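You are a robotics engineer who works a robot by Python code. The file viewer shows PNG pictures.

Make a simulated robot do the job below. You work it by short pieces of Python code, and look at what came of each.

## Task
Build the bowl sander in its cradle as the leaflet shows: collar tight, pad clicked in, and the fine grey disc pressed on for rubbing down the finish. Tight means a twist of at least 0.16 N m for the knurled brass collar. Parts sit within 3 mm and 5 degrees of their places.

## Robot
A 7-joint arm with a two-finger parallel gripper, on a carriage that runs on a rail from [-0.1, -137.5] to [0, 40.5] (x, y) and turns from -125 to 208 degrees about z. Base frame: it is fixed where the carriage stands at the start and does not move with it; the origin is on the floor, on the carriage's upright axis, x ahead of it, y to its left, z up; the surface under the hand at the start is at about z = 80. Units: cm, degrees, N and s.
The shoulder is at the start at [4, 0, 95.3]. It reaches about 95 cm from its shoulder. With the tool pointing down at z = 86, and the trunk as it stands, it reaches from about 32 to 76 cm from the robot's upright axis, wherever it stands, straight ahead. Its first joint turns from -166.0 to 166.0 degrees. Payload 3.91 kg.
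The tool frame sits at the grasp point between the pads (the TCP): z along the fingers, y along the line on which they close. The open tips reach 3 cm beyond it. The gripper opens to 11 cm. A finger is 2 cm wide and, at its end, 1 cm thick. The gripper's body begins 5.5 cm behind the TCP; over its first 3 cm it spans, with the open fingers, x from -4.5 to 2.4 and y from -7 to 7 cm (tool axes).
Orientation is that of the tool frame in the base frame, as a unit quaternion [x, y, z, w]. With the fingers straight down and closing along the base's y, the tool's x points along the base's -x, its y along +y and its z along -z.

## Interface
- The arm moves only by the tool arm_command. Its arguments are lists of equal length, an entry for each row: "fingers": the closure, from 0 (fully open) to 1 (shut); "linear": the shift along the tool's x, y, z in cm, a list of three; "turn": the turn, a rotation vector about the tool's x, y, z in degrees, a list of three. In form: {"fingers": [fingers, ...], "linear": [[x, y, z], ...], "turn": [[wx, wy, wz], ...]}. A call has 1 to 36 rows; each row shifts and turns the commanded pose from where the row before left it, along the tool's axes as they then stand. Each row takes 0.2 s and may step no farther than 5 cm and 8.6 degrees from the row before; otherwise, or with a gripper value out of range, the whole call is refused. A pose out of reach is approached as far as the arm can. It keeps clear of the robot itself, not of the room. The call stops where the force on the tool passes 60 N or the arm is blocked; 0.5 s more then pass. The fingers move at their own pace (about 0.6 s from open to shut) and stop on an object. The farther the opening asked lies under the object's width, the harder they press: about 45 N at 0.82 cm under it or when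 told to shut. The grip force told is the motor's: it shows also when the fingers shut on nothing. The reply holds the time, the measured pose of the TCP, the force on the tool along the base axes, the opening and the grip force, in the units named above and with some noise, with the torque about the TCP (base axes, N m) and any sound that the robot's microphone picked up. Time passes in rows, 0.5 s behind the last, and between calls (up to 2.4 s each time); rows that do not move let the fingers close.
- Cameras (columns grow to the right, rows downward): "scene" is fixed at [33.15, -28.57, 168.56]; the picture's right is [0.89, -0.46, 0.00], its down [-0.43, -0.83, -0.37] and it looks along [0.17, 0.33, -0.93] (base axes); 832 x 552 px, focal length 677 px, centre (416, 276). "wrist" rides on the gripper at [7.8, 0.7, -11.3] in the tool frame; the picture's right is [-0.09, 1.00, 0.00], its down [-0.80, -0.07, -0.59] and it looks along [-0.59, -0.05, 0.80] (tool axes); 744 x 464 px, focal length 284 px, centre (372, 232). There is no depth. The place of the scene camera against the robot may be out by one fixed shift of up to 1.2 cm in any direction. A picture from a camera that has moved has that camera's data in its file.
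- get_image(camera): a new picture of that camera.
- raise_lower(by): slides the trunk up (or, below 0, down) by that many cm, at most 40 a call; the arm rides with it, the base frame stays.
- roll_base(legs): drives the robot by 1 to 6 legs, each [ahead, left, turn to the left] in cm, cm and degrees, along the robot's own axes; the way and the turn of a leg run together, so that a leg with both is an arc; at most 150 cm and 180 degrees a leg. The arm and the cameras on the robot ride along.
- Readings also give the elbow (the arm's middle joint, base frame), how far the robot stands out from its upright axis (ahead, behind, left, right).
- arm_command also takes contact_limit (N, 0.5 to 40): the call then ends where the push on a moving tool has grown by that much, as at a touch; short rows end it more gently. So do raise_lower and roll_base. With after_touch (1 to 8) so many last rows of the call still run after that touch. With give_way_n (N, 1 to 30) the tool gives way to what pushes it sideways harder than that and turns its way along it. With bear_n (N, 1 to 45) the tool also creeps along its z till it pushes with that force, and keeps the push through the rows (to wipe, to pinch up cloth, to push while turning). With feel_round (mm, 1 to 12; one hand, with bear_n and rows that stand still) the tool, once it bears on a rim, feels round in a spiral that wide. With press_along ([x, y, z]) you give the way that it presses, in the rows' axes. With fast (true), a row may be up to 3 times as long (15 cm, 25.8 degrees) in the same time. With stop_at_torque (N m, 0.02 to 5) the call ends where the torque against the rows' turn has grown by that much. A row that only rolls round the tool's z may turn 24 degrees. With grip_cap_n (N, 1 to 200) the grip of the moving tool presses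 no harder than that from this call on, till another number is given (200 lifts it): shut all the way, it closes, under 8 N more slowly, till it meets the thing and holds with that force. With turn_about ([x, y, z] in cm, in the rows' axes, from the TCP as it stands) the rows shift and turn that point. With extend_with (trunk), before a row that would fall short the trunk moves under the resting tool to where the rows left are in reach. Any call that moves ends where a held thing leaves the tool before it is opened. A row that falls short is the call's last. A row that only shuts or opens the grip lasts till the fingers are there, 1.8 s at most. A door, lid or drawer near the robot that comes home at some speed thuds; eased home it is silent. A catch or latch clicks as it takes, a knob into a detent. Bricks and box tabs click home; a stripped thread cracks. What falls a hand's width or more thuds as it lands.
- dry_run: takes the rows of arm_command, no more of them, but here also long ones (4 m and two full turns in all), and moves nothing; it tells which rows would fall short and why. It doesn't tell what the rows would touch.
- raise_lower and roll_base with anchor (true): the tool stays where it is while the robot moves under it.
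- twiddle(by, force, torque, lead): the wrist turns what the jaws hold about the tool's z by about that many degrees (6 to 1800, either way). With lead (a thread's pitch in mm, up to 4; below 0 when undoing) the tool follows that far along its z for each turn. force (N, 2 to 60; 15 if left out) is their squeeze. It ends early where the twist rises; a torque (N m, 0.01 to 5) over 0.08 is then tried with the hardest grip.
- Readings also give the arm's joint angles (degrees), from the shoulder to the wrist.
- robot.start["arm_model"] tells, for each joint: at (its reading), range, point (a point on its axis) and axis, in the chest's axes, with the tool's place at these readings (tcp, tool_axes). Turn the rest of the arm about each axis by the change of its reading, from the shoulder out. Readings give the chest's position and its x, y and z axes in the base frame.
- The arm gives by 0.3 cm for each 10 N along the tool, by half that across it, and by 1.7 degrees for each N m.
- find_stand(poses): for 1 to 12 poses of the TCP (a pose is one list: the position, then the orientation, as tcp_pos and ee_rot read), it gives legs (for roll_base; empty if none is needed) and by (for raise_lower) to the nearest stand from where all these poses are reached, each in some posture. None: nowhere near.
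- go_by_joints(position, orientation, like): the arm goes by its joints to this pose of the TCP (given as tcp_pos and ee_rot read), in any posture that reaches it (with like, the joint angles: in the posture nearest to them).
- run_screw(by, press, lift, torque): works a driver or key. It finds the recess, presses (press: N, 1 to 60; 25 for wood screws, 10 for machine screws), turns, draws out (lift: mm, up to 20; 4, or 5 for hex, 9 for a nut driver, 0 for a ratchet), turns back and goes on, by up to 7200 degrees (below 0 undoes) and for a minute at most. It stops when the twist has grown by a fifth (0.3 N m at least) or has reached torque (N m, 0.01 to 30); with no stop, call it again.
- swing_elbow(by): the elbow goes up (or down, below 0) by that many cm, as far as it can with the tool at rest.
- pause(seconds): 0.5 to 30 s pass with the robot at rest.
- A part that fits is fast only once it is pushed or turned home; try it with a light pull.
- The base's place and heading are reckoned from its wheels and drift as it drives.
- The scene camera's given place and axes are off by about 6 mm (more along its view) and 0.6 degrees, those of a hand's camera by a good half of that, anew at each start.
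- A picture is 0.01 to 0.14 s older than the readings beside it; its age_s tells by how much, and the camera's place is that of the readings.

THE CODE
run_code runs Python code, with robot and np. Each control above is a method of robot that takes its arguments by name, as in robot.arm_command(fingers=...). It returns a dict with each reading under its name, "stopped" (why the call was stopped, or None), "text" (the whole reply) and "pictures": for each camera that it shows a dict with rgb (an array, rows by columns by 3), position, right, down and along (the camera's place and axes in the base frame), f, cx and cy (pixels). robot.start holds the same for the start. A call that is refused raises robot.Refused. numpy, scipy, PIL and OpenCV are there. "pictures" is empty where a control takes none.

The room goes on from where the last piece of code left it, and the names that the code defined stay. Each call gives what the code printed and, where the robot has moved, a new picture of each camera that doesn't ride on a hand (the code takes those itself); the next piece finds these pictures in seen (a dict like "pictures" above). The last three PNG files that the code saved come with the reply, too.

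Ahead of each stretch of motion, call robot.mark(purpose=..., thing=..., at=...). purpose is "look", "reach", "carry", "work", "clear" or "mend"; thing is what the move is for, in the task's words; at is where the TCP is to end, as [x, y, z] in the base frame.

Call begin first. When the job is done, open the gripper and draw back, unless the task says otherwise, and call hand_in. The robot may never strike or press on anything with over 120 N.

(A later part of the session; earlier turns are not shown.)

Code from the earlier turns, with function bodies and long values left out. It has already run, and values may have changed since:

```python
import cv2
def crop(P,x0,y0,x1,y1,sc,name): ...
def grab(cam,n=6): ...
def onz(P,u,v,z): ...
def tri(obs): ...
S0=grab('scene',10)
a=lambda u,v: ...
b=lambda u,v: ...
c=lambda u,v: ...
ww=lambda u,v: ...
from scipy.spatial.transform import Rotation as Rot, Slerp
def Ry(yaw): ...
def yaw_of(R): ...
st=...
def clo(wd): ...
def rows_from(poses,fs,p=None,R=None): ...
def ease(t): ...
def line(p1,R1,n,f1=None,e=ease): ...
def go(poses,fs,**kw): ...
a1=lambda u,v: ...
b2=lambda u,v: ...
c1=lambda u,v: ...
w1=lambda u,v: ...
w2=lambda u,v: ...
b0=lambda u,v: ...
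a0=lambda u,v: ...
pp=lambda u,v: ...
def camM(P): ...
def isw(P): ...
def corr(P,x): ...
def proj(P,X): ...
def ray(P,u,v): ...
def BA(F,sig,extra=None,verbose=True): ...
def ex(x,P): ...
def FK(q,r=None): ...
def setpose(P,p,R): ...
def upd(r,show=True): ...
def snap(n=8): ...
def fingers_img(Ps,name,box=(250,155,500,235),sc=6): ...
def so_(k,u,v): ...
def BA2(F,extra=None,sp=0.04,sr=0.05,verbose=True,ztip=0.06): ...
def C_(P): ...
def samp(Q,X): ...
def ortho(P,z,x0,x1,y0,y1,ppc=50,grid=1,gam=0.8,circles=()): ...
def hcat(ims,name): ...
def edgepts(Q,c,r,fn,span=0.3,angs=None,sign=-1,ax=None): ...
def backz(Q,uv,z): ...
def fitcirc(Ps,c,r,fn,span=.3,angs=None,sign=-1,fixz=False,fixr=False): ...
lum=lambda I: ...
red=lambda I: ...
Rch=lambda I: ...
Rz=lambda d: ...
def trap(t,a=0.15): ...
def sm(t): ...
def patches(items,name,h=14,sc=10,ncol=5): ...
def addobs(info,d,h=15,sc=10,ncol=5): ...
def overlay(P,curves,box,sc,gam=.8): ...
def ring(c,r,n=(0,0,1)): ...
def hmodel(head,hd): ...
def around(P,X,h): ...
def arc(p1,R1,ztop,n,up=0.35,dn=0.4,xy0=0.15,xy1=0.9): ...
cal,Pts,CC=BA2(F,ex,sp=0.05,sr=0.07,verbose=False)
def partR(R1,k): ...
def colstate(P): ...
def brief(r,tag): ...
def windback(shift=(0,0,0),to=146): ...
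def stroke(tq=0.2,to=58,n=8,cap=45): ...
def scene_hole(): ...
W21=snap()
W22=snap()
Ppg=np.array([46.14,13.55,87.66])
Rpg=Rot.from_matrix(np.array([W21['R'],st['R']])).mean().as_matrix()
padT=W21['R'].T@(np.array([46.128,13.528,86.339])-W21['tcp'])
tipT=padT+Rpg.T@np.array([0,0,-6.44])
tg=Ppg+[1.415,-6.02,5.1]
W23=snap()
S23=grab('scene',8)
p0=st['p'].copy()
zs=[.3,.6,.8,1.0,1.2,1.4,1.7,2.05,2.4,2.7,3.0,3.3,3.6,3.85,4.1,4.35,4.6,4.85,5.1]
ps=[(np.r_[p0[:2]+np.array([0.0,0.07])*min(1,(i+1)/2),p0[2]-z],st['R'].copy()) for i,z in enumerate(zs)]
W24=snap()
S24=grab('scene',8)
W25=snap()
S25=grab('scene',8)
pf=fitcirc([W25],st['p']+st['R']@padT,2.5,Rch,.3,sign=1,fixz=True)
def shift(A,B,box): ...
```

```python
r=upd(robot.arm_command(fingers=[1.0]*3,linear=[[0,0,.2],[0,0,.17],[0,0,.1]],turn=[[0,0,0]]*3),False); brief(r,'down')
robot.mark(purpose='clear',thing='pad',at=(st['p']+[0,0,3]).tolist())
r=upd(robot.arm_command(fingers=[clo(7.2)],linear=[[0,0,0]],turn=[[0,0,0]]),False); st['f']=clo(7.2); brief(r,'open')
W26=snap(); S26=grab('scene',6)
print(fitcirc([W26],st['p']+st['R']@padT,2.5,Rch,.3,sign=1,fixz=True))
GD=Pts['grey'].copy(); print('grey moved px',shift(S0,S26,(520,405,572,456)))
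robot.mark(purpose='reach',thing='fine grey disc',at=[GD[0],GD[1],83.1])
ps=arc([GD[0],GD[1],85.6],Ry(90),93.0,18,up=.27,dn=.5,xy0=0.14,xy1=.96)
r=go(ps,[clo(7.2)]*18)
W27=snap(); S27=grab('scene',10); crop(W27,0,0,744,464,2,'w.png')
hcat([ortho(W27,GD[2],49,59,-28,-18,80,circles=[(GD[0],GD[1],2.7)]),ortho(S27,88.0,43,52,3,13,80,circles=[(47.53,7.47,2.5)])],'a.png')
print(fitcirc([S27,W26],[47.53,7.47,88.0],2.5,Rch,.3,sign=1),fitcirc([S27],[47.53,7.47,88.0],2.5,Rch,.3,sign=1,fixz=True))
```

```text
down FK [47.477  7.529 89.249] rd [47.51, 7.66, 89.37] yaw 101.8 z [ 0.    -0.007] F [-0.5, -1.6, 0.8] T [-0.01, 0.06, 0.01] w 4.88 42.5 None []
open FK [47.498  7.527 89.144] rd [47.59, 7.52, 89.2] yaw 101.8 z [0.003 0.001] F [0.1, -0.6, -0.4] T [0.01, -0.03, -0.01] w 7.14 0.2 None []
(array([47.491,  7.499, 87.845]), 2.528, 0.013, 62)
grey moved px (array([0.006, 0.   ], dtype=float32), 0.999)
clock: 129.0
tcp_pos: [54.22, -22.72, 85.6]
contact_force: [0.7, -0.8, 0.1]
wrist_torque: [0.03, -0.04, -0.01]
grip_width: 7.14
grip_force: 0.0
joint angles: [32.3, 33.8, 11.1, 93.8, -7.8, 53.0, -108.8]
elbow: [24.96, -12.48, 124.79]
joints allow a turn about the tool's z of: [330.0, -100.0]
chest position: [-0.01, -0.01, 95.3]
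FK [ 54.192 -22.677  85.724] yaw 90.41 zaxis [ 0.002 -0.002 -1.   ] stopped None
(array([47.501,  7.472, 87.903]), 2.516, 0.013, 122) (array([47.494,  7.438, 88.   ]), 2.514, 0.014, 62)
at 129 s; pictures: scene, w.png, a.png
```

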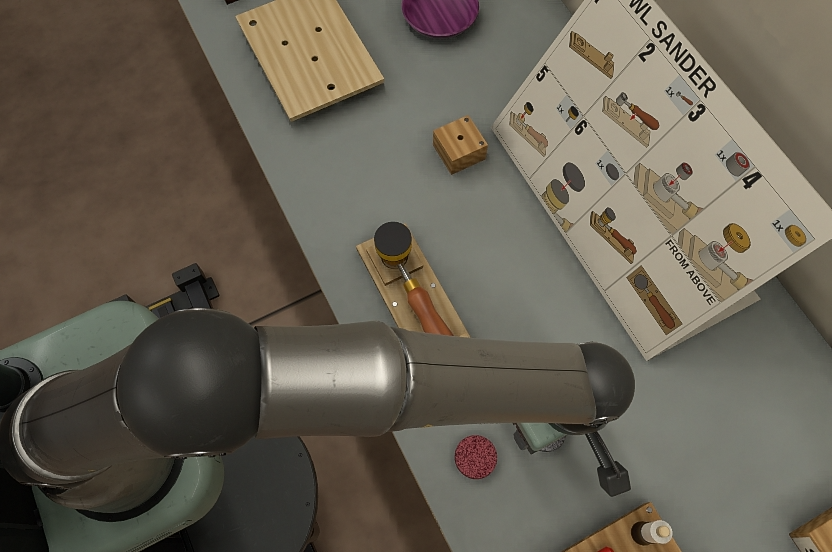

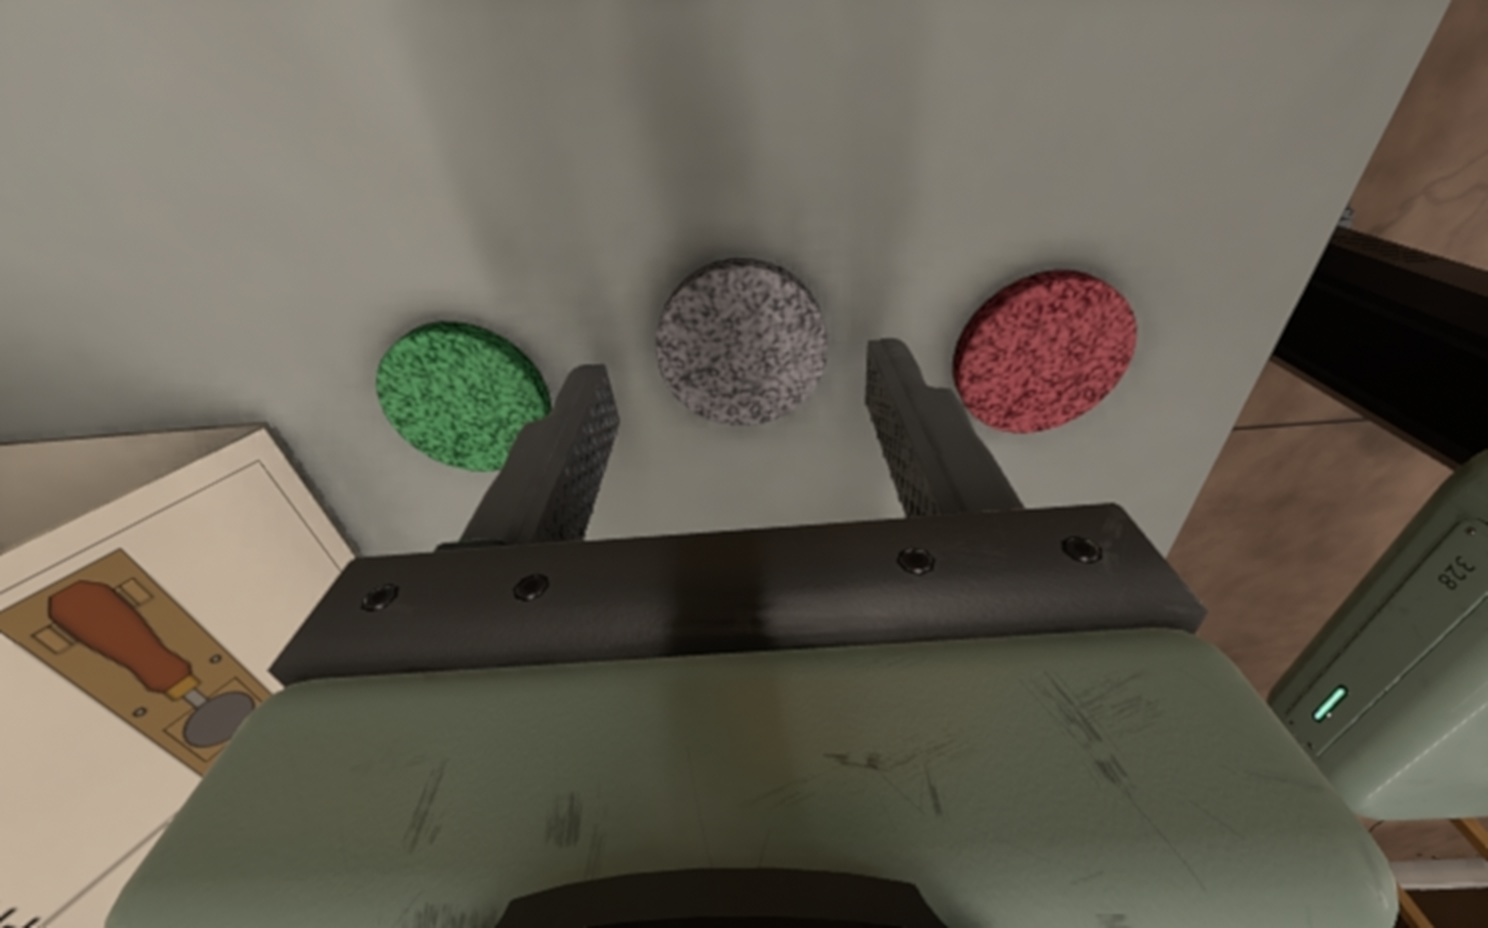

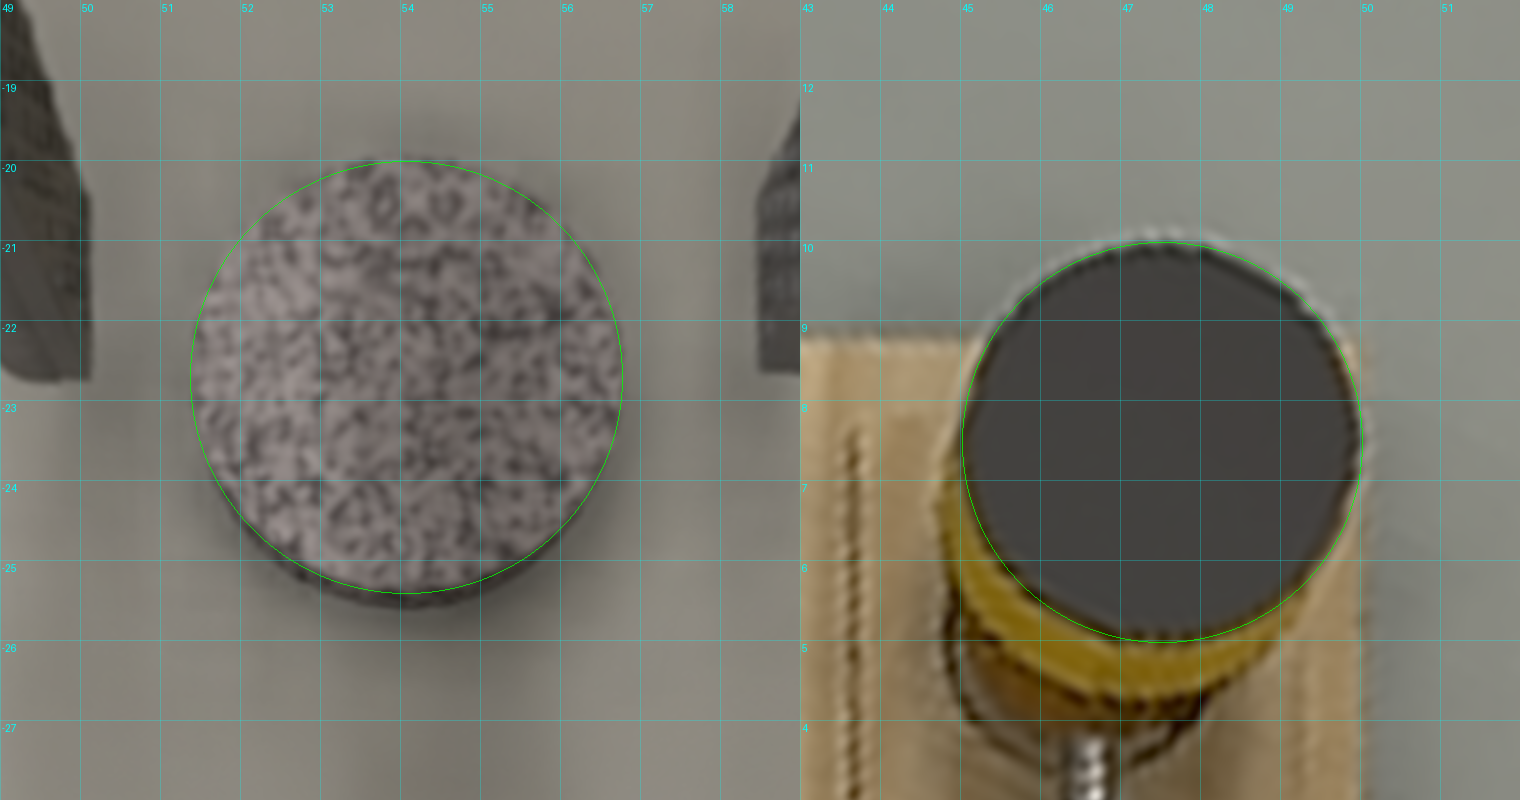

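```python
g=np.array([54.08,-22.66,83.12])
r=go(*line(g,partR(Ry(90.3),.5),5,clo(6.6)),contact_limit=6)
mag=lambda I:(I[...,0]+I[...,2])/(2*I[...,1]+1e-6)
W28=snap(); bb=fitcirc([W28],[54.07,-22.65,80.72],2.7,mag,.3,fixz=True,angs=np.arange(-30,210,3)); print(bb, st['R'].T@(bb[0]-st['p']))
if np.linalg.norm(bb[0][:2]-st['p'][:2])<0.25 and bb[2]<0.04 and abs(bb[1]-2.7)<.1:
    r=upd(robot.arm_command(fingers=[1.0],linear=[[0,0,0]],turn=[[0,0,0]],grip_cap_n=30)); st['f']=1.0
W29=snap(); crop(W29,252,100,492,280,6,'w.png')
bb=fitcirc([W29],[54.07,-22.65,80.72],2.7,mag,.3,fixz=True,fixr=True,angs=np.arange(25,155,2)); dT=st['R'].T@(bb[0]-st['p']); print(bb,dT); Rdg=st['R'].copy()
hcat([ortho(P,80.72,49,59,-28,-18,80,circles=[(bb[0][0],bb[0][1],2.7)]) for P in (W28,W29)],'a.png')
```

```text
clock: 130.6
tcp_pos: [54.14, -22.74, 83.24]
contact_force: [-0.8, -0.4, 0.1]
wrist_torque: [0.0, 0.02, 0.03]
grip_width: 6.57
grip_force: 0.0
joint angles: [32.1, 35.8, 10.6, 95.1, -8.2, 49.9, -108.1]
elbow: [25.77, -12.57, 124.08]
joints allow a turn about the tool's z of: [330.0, -100.0]
chest position: [-0.01, -0.01, 95.3]
FK [ 53.972 -22.732  83.099] yaw 89.93 zaxis [-0.    -0.002 -1.   ] stopped None
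(array([ 54.   , -22.693,  80.72 ]), 2.701, 0.019, 82) [-0.044 -0.029  2.379]
clock: 131.3
tcp_pos: [54.13, -22.73, 83.23]
contact_force: [-0.5, -0.1, 0.0]
mean force: [0.08, -0.08, 0.08]
wrist_torque: [0.01, 0.01, -0.04]
grip_width: 5.26
grip_force: 18.6
joint angles: [32.1, 35.8, 10.6, 95.1, -8.2, 49.8, -108.1]
elbow: [25.77, -12.57, 124.08]
joints allow a turn about the tool's z of: [330.0, -100.0]
chest position: [-0.01, -0.01, 95.3]
FK [ 54.006 -22.743  83.099] yaw 89.93 zaxis [ 0.001 -0.003 -1.   ] stopped None
(array([ 53.992, -22.7  ,  80.72 ]), 2.7, 0.02, 67) [-0.05   0.015  2.379]
at 131 s; pictures: scene, w.png, a.png
```

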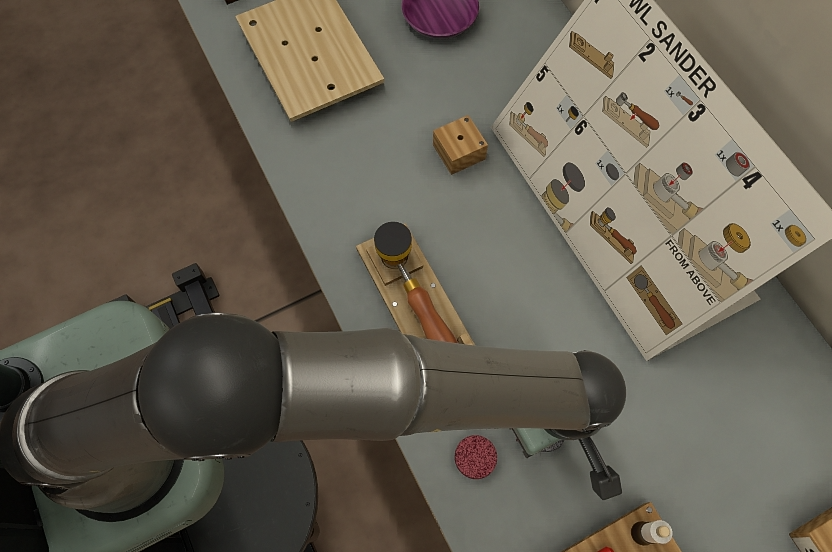

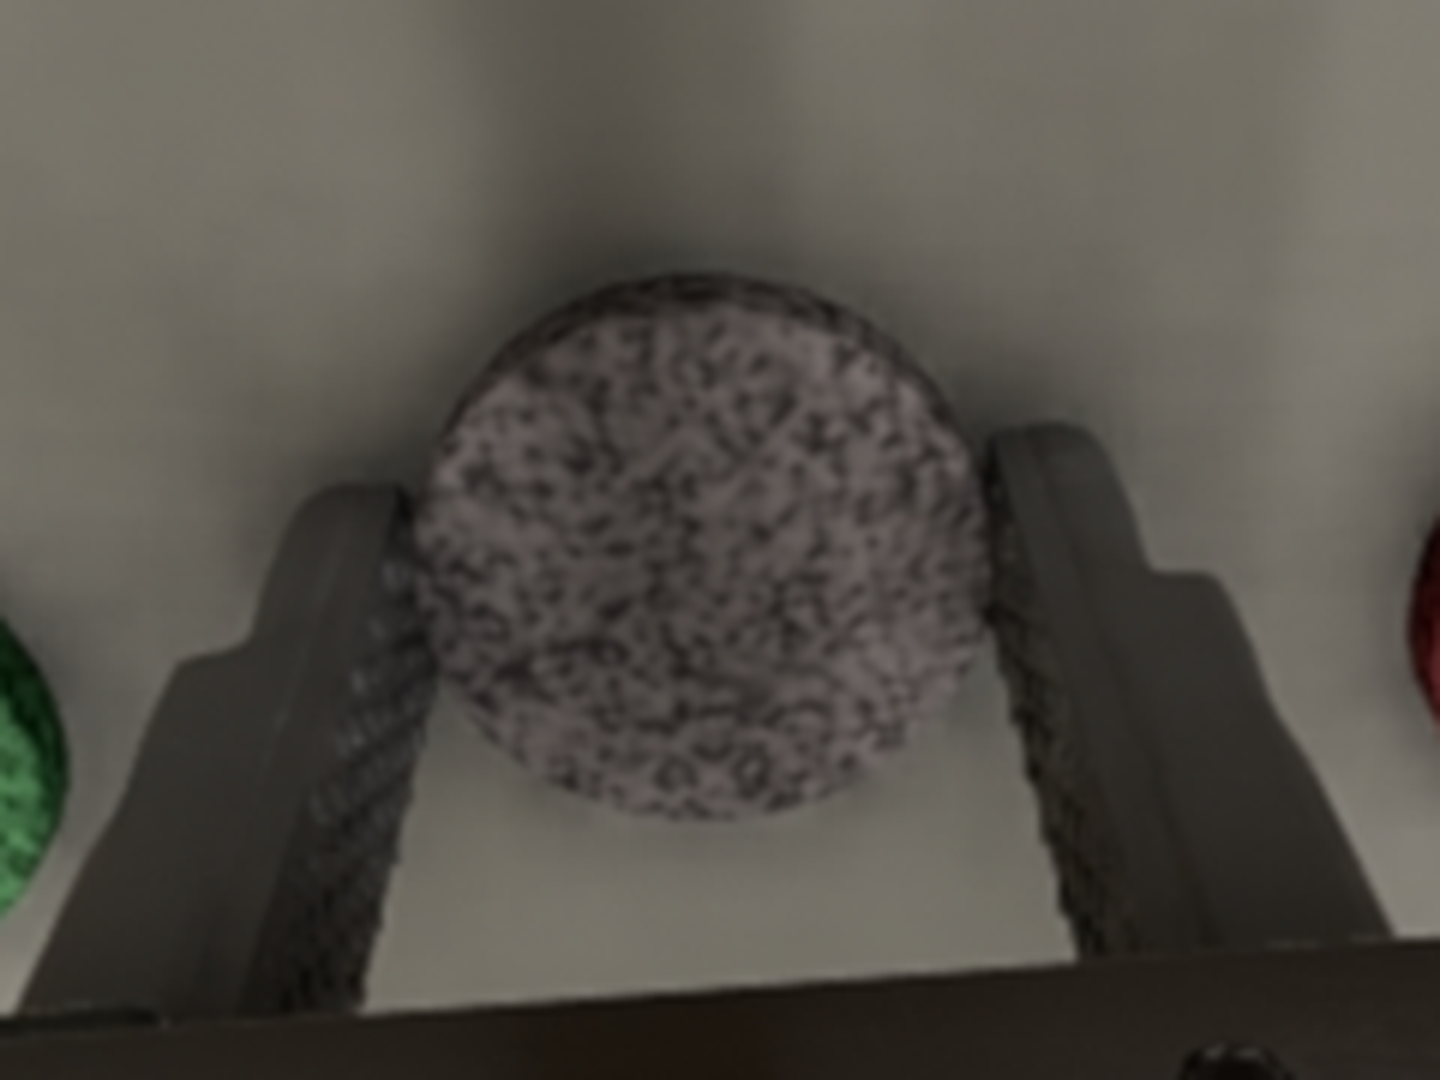

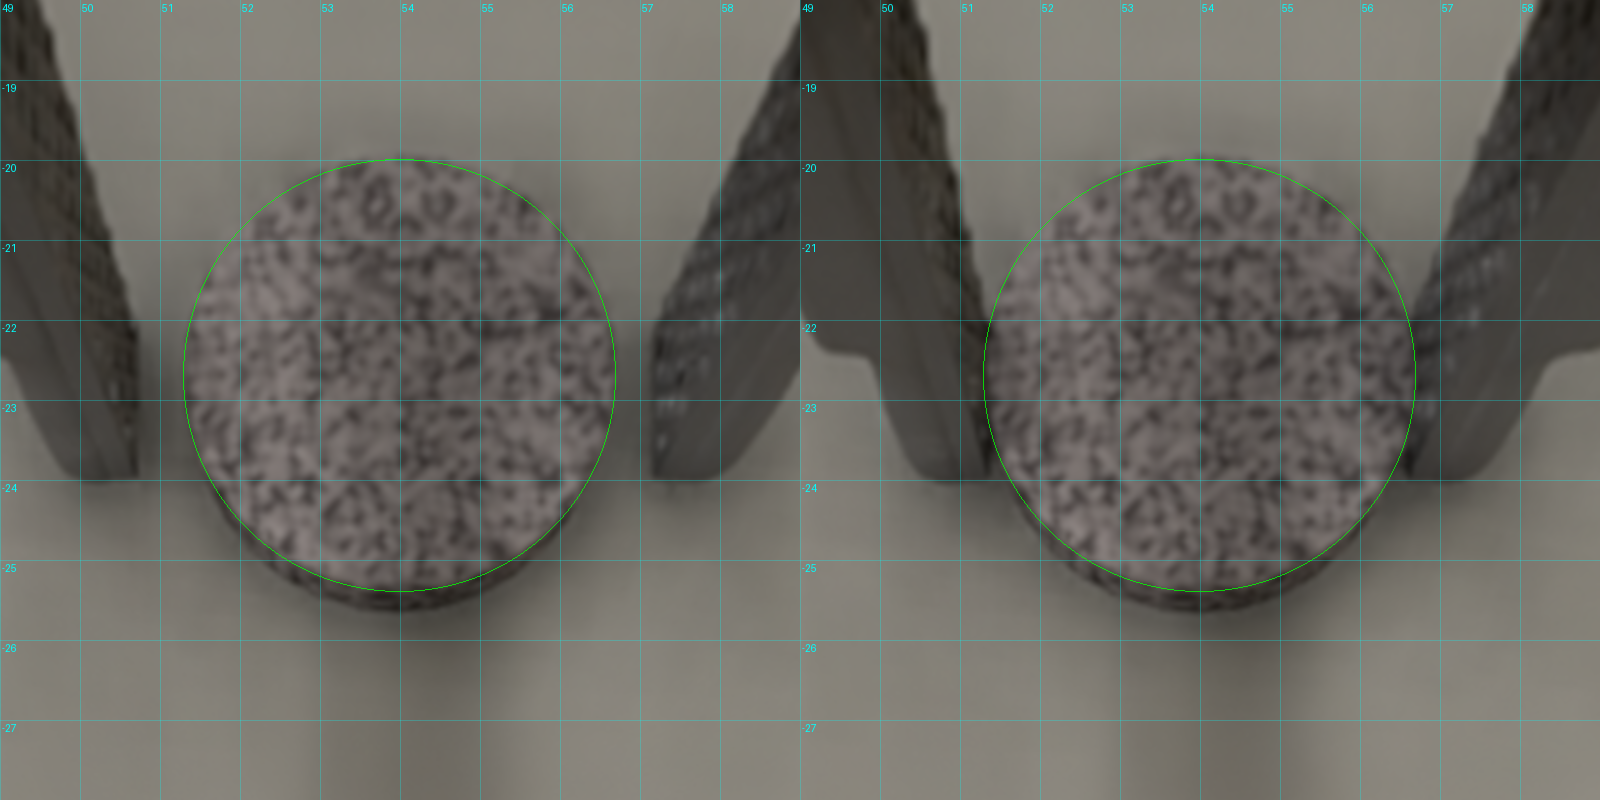

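```python
PT=np.array([47.50,7.47,87.93]); dT=np.array([-0.05,0,2.4]); tg=PT-Ry(90)@(dT+[0,0,.8])
robot.mark(purpose='carry',thing='fine grey disc',at=tg.tolist())
ps=arc(tg+[0,0,1.8],Ry(90),93.8,18,up=0.55,dn=0.25,xy0=0.08,xy1=0.94)
r=go(ps,[1.0]*18)
W30=snap(); S30=grab('scene',8); crop(W30,252,100,492,280,6,'w.png')
print('disc shift in hand',shift(W29,W30,(345,165,395,220)))
pf=fitcirc([W30],PT,2.51,Rch,.3,sign=1,fixz=True,fixr=True,angs=np.arange(225,316,2)); print(pf); print('disc',st['p']+st['R']@(dT+[0,0,.8]))
dc=st['p']+st['R']@dT
hcat([ortho(W30,PT[2],43,52,3,13,80,circles=[(PT[0],PT[1],2.5)]),ortho(S30,dc[2],43,52,3,13,80,circles=[(PT[0],PT[1],2.7)])],'a.png')
```

```text
clock: 135.2
tcp_pos: [47.56, 7.53, 93.04]
contact_force: [0.3, -0.2, 0.2]
wrist_torque: [0.01, 0.0, 0.02]
grip_width: 5.26
grip_force: 26.3
joint angles: [8.4, 14.7, 20.9, 111.6, -6.2, 55.1, -74.5]
elbow: [17.02, -0.45, 131.21]
joints allow a turn about the tool's z of: [260.0, -150.0]
chest position: [-0.02, -0.01, 95.3]
FK [47.513  7.487 92.981] yaw 89.97 zaxis [-0.006  0.    -1.   ] stopped None
disc shift in hand (array([0.118, 0.003], dtype=float32), 0.612)
(array([47.471,  7.494, 87.93 ]), 2.51, 0.007, 48)
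disc [47.494  7.539 89.781]
at 135 s; pictures: scene, w.png, a.png
```

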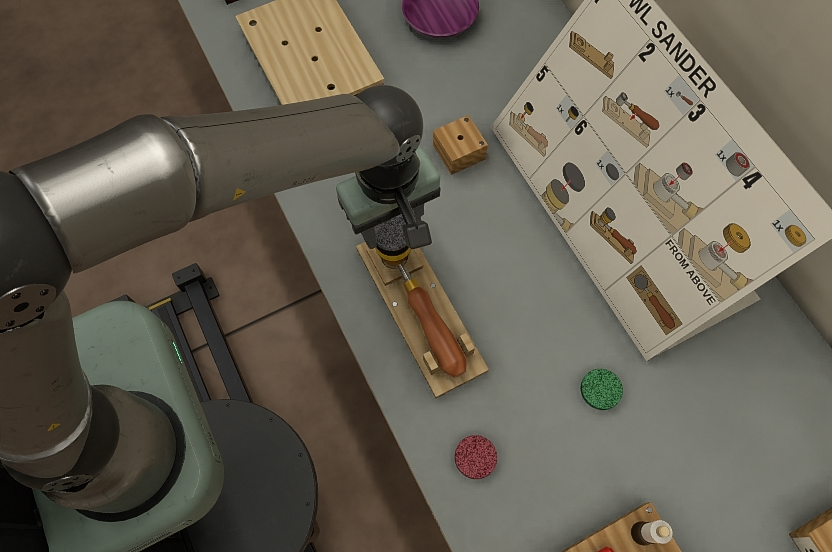

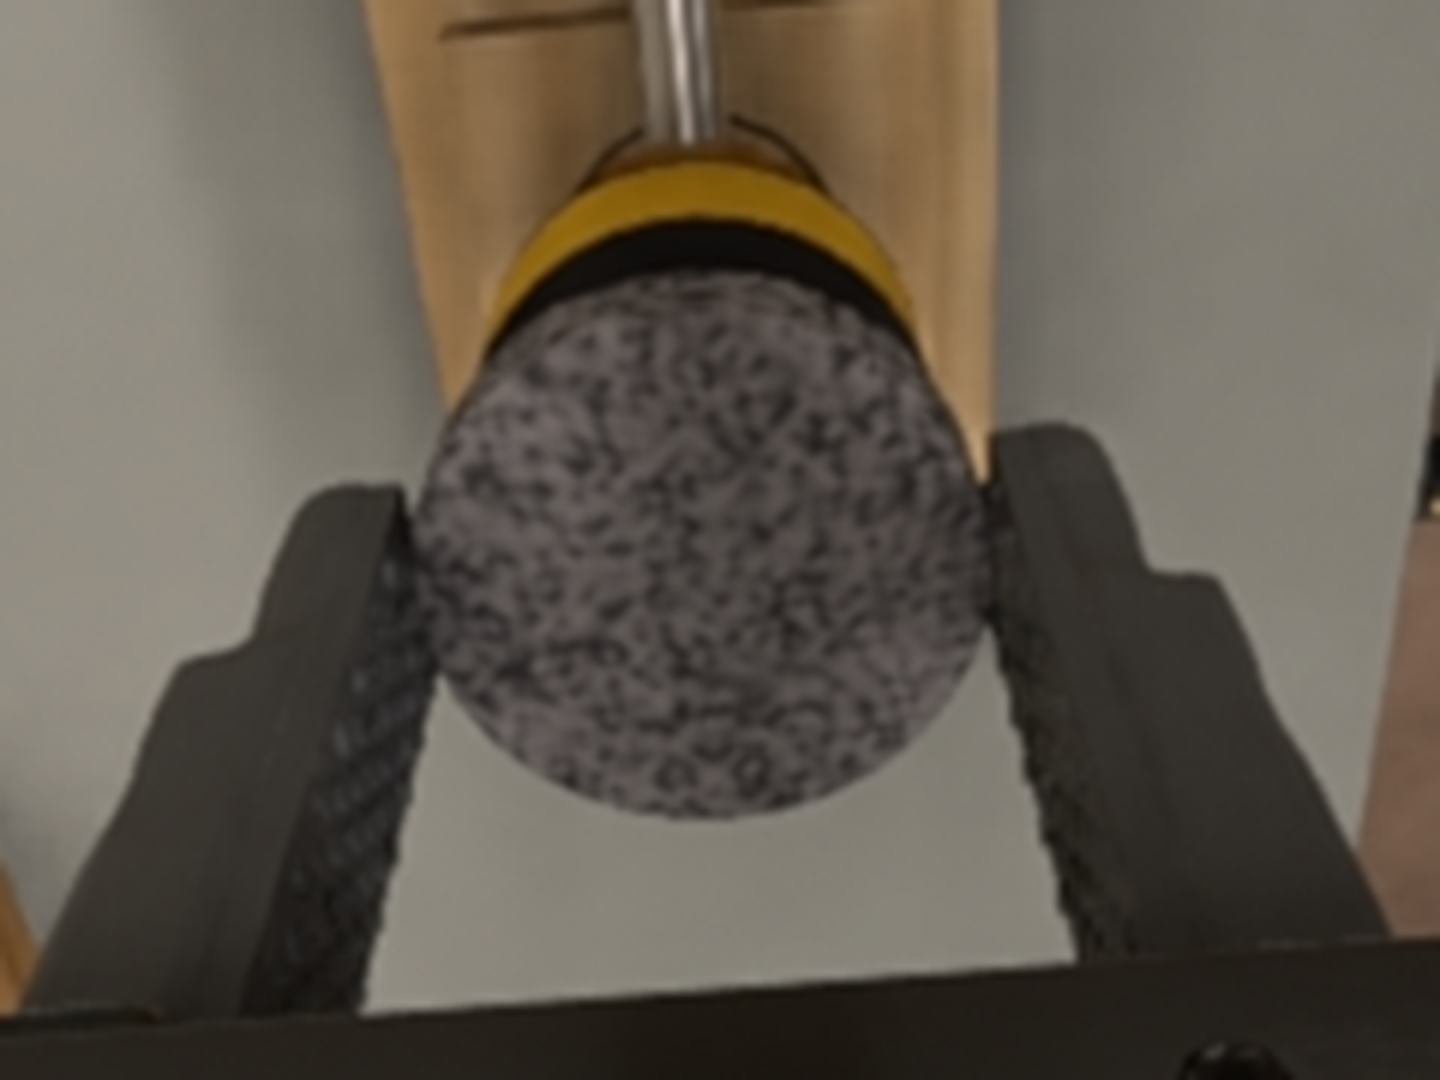

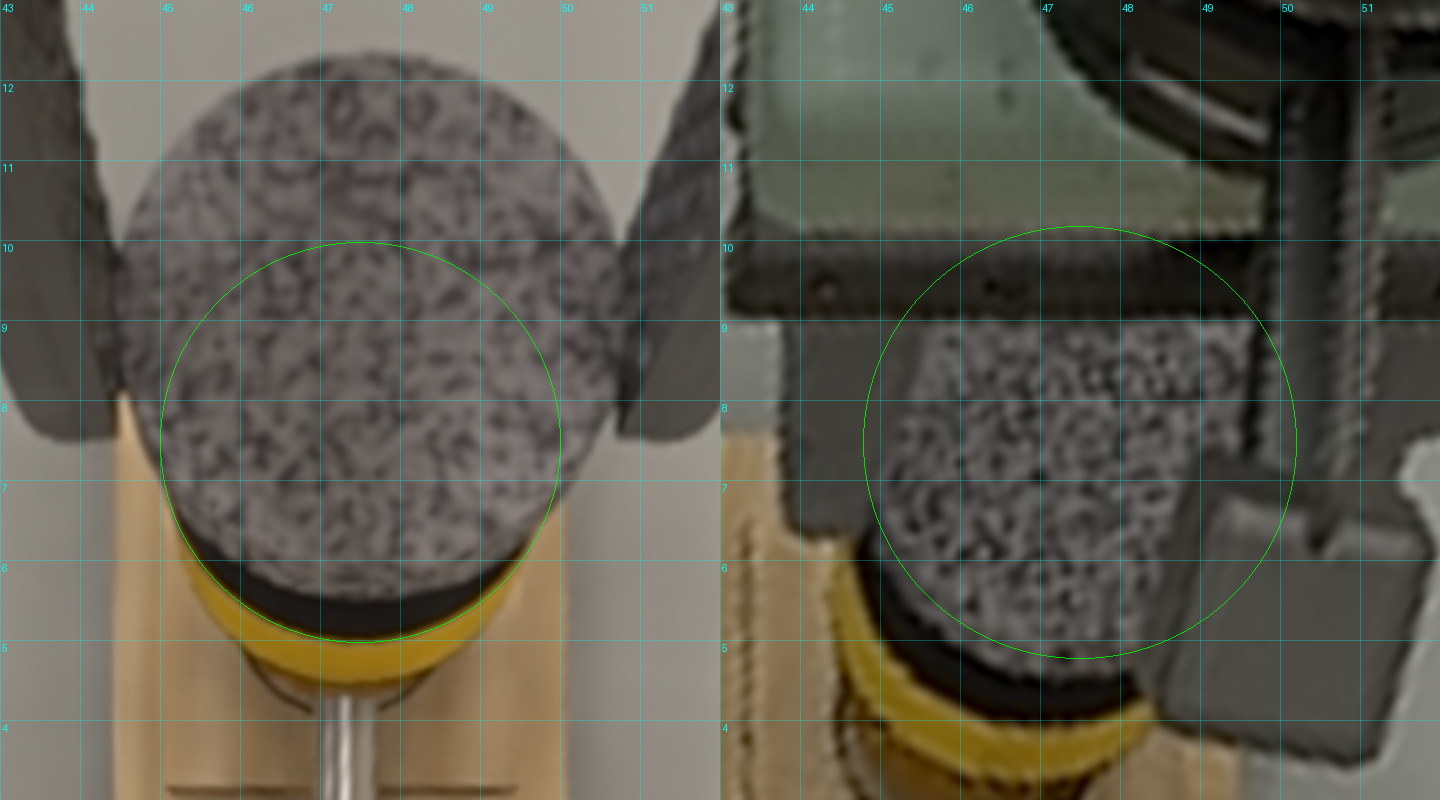

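```python
p0=st['p'].copy(); zs=[.45,.9,1.25,1.55,1.75,1.9,2.05,2.2,2.35]; Rt=partR(Ry(90),.5)
ps=[(np.r_[p0[:2]+np.array([-0.02,-0.04])*min(1,(i+1)/2),p0[2]-z],Rt) for i,z in enumerate(zs)]
r=go(ps,[1.0]*len(ps),contact_limit=10,grip_cap_n=40)
robot.mark(purpose='work',thing='fine grey disc',at=st['p'].tolist())
r=upd(robot.arm_command(fingers=[1.0]*7,linear=[[0,0,.17]]*4+[[0,0,0]]*3,turn=[[0,0,0]]*7))
W31=snap(); S31=grab('scene',8); crop(W31,252,60,492,280,6,'w.png'); print('disc shift in hand',shift(W30,W31,(345,165,395,220)))
```

```text
clock: 137.6
tcp_pos: [47.55, 7.45, 91.2]
contact_force: [0.0, -0.6, -0.3]
wrist_torque: [-0.01, -0.01, 0.02]
grip_width: 5.25
grip_force: 35.3
joint angles: [8.1, 16.0, 20.7, 113.1, -7.0, 52.3, -73.9]
elbow: [17.77, -0.35, 131.07]
joints allow a turn about the tool's z of: [260.0, -150.0]
chest position: [-0.02, -0.01, 95.29]
stopped in row 9: the force on the tool changed by as much as was asked; the commanded pose now lies on the row's line, as far along as the tool got
FK [47.44   7.492 91.192] yaw 90.05 zaxis [-0.003  0.    -1.   ] stopped stopped in row 9: the force on the tool changed by as much as was asked; the commanded pose now lies on the row's line, as far along as the tool got
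clock: 139.0
tcp_pos: [47.57, 7.42, 91.15]
contact_force: [-1.3, 0.1, 15.1]
mean force: [-1.37, -0.35, 15.2]
wrist_torque: [-0.03, 0.09, 0.02]
grip_width: 5.25
grip_force: 34.8
joint angles: [8.1, 16.2, 20.6, 113.0, -7.0, 52.2, -73.9]
elbow: [17.97, -0.64, 130.85]
joints allow a turn about the tool's z of: [260.0, -150.0]
chest position: [-0.07, -0.02, 95.31]
heard: pop
FK [47.491  7.428 91.112] yaw 89.98 zaxis [-0.004  0.001 -1.   ] stopped None
disc shift in hand (array([0.029, 0.013], dtype=float32), 0.999)
at 139 s; pictures: scene, w.png
```

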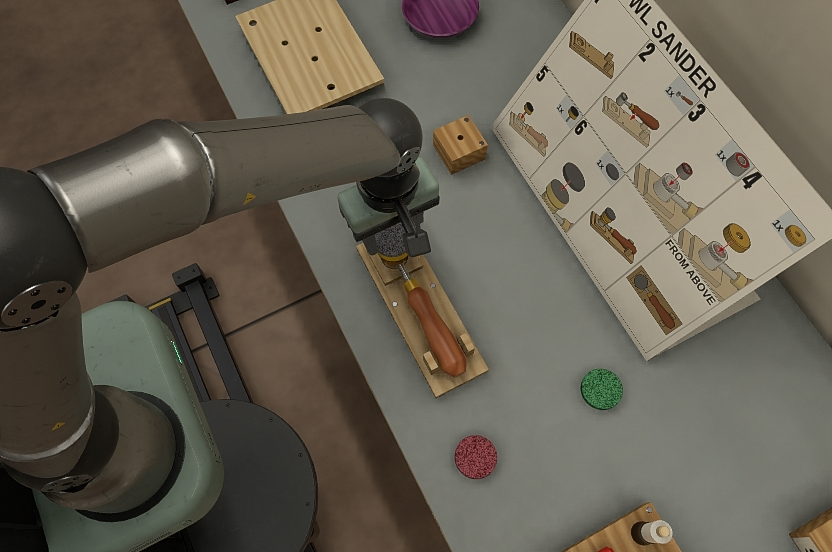

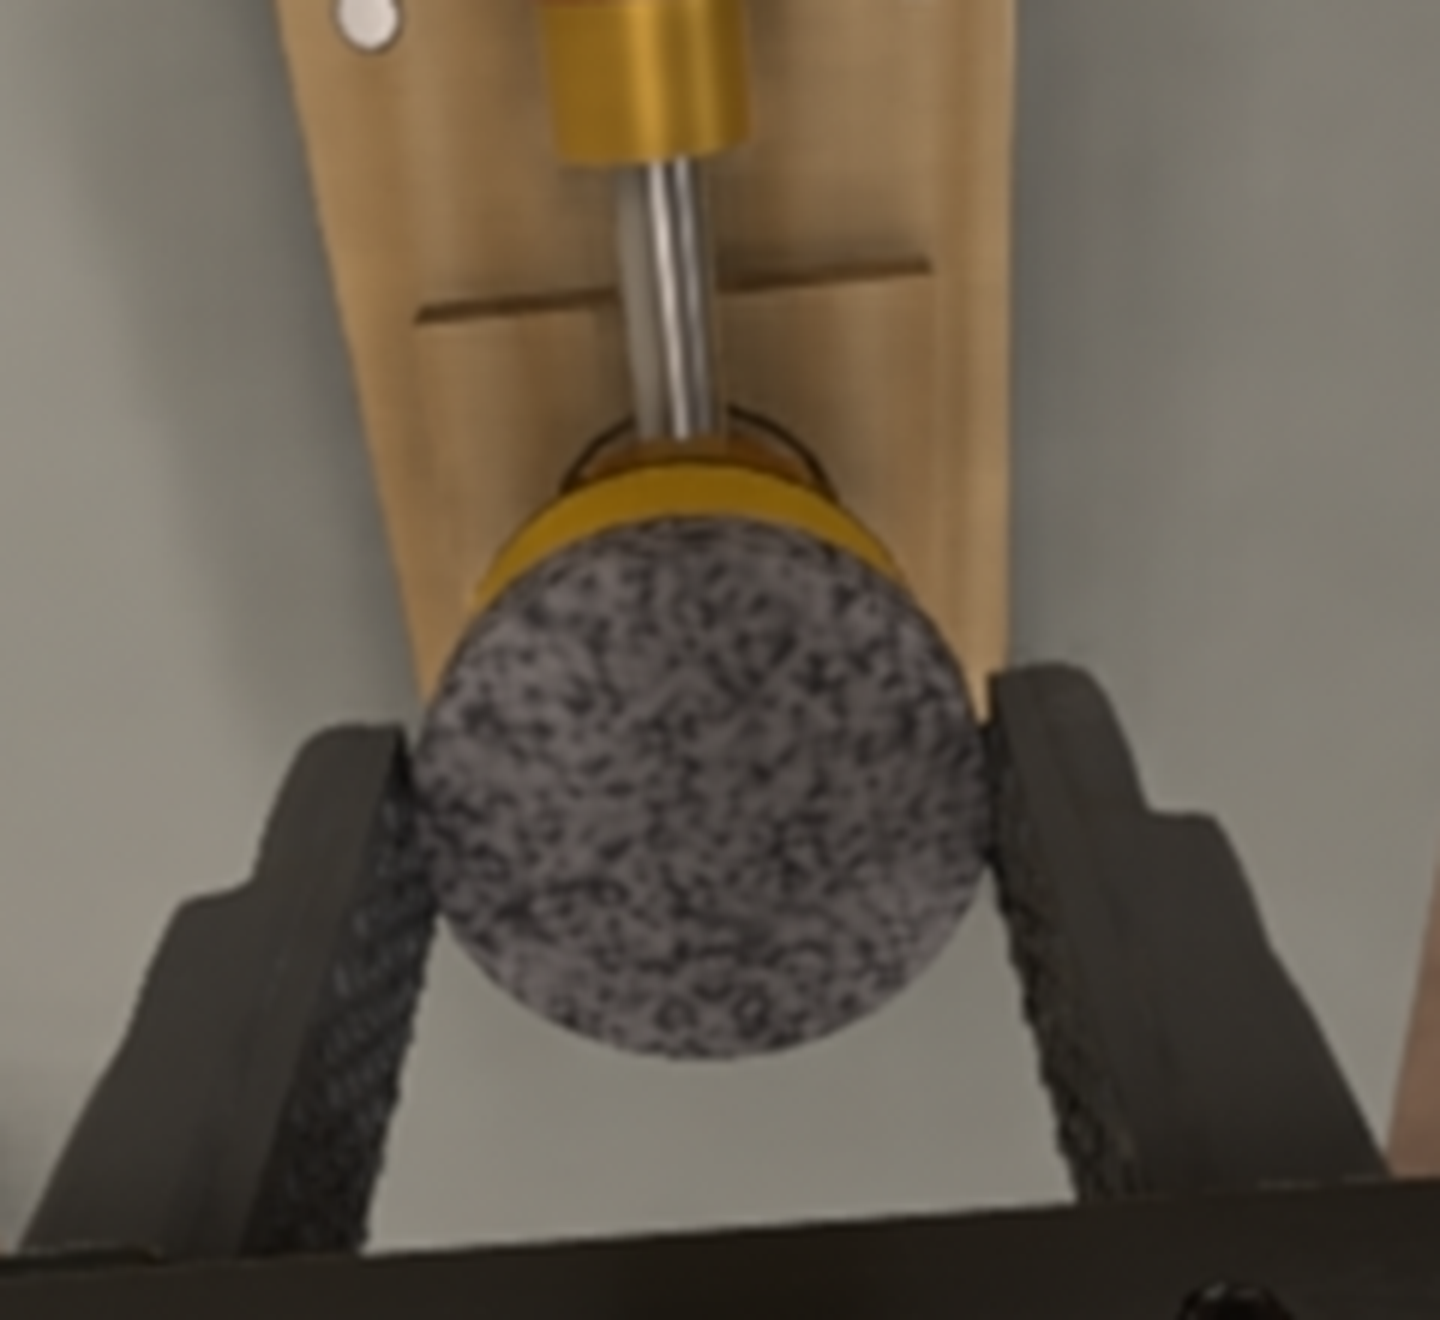

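```python
r=upd(robot.arm_command(fingers=[1.0]*8,linear=[[0,0,-.25],[0,0,-.25],[0,0,-.18],[0,0,-.12]]+[[0,0,0]]*4,turn=[[0,0,0]]*8))
W32=snap(); S32=grab('scene',8)
print('disc',shift(W31,W32,(345,165,395,220)),'pad edge',shift(W31,W32,(352,133,385,150)),'ferrule',shift(W31,W32,(340,52,382,92)),'screw',shift(W31,W32,(303,52,324,73)))
hcat([crop(P,302,30,442,200,6,'/tmp/t.jpg') for P in (W31,W32)],'w.png')
```

```text
clock: 140.7
tcp_pos: [47.58, 7.44, 91.24]
contact_force: [0.7, -0.1, -1.0]
mean force: [0.23, -0.02, -2.27]
wrist_torque: [0.02, 0.03, 0.01]
grip_width: 5.25
grip_force: 35.4
joint angles: [8.2, 16.0, 20.7, 113.0, -6.9, 52.4, -74.0]
elbow: [18.14, -0.59, 130.91]
joints allow a turn about the tool's z of: [260.0, -150.0]
chest position: [-0.01, -0.01, 95.3]
heard: snap
FK [47.49   7.443 91.256] yaw 90.0 zaxis [-0.004  0.001 -1.   ] stopped None
disc (array([-0.031,  0.006], dtype=float32), 0.999) pad edge (array([0.044, 0.062], dtype=float32), 0.963) ferrule (array([ 0.305, -1.176], dtype=float32), 0.934) screw (array([ 0.287, -0.437], dtype=float32), 0.91)
at 141 s; pictures: scene, w.png
```

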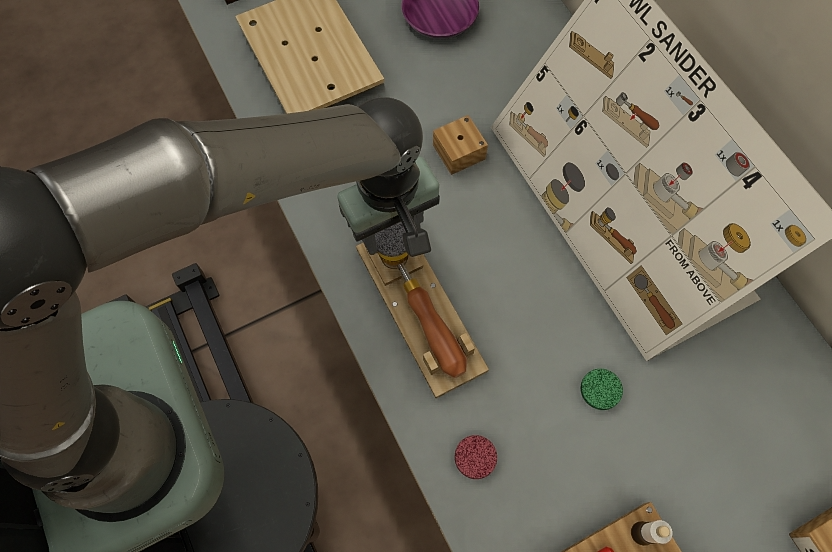

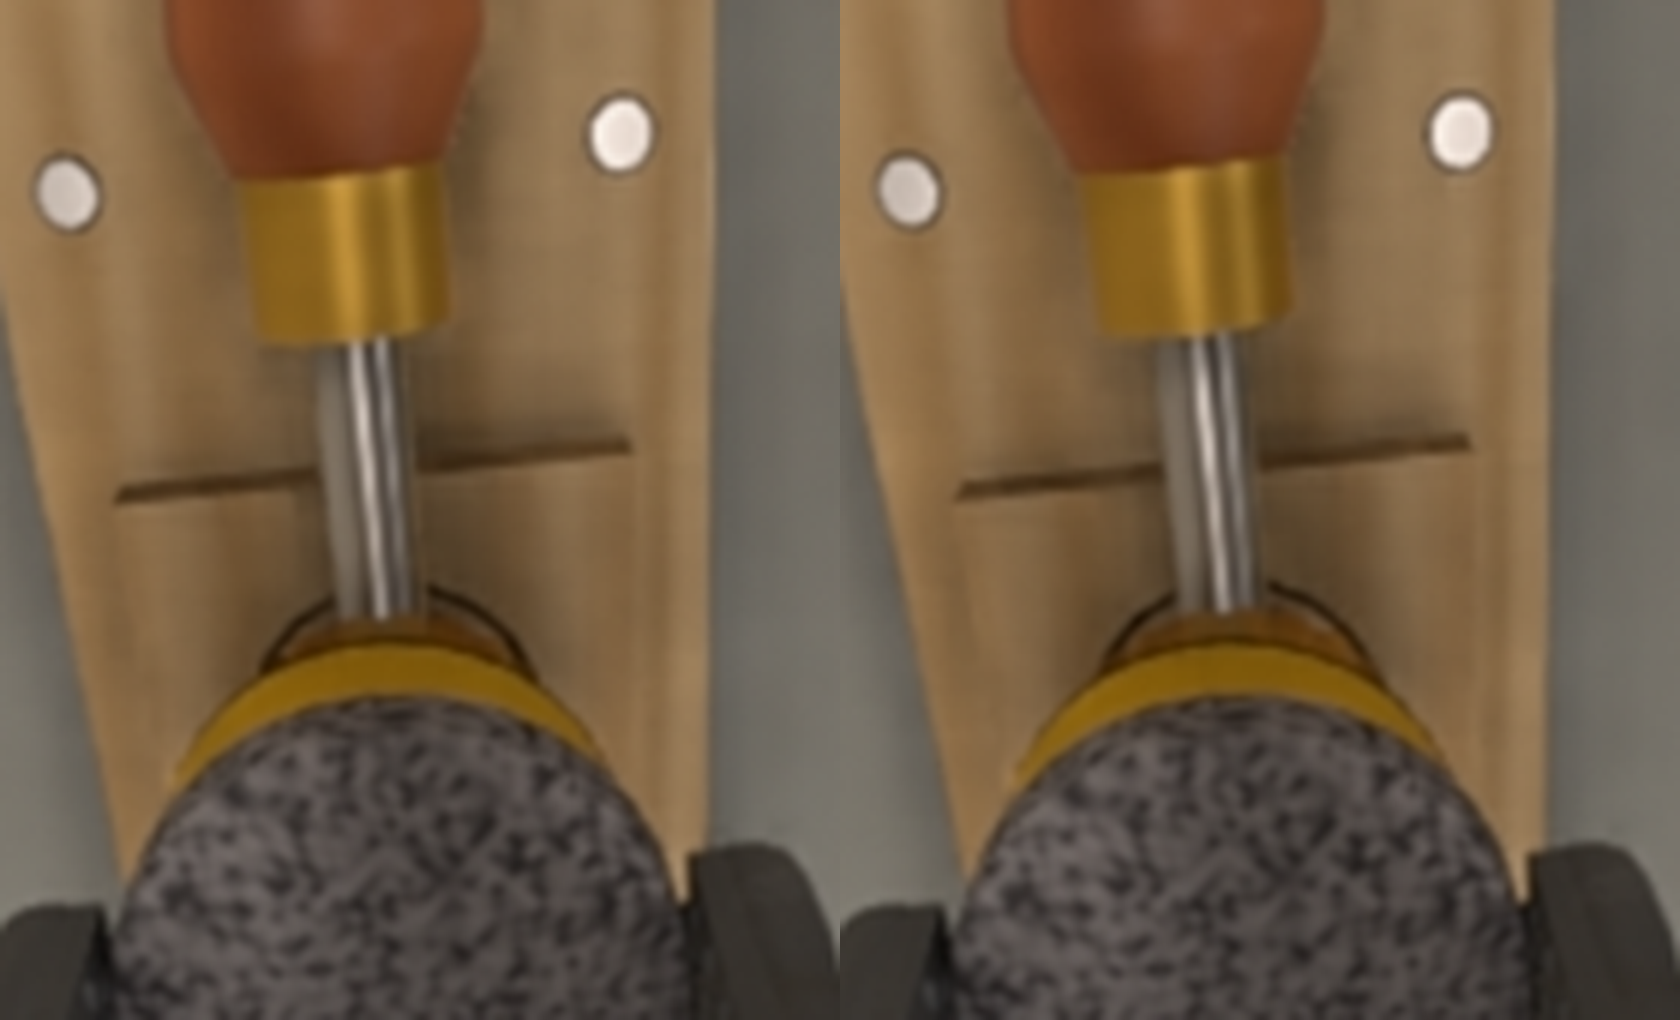

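```python
r=upd(robot.arm_command(fingers=[1.0]*5,linear=[[0,0,-.12],[0,0,-.12]]+[[0,0,0]]*3,turn=[[0,0,0]]*5))
W33=snap(); S33=grab('scene',8)
print('disc',shift(W32,W33,(345,165,395,220)),'pad edge',shift(W32,W33,(352,136,385,150)),'ferrule',shift(W32,W33,(340,52,382,92)),'screw',shift(W32,W33,(303,52,324,73)),'block',shift(W32,W33,(318,105,350,120)))
print('vs hover: ferrule'); 
hcat([crop(P,332,80,412,170,7,'/tmp/t.jpg') for P in (W31,W32,W33)],'w.png')
hcat([crop(P,368,235,428,305,9,'/tmp/t.jpg') for P in (S31,S32,S33)],'a.png')
```

```text
clock: 141.8
tcp_pos: [47.39, 7.41, 91.6]
contact_force: [0.4, 0.7, -0.1]
mean force: [0.28, -0.16, -0.17]
wrist_torque: [0.04, 0.01, -0.02]
grip_width: 5.25
grip_force: 35.1
joint angles: [8.3, 15.7, 20.7, 112.9, -6.8, 52.8, -74.2]
elbow: [17.67, -0.54, 130.89]
joints allow a turn about the tool's z of: [260.0, -150.0]
chest position: [-0.02, -0.01, 95.3]
FK [47.436  7.361 91.529] yaw 90.02 zaxis [-0.005  0.    -1.   ] stopped None
disc (array([ 0.008, -0.002], dtype=float32), 0.999) pad edge (array([-0.003, -0.255], dtype=float32), 0.953) ferrule (array([-0.308,  1.148], dtype=float32), 0.935) screw (array([0.186, 0.98 ], dtype=float32), 0.976) block (array([0.689, 0.201], dtype=float32), 0.944)
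vs hover: ferrule
at 142 s; pictures: scene, w.png, a.png
```

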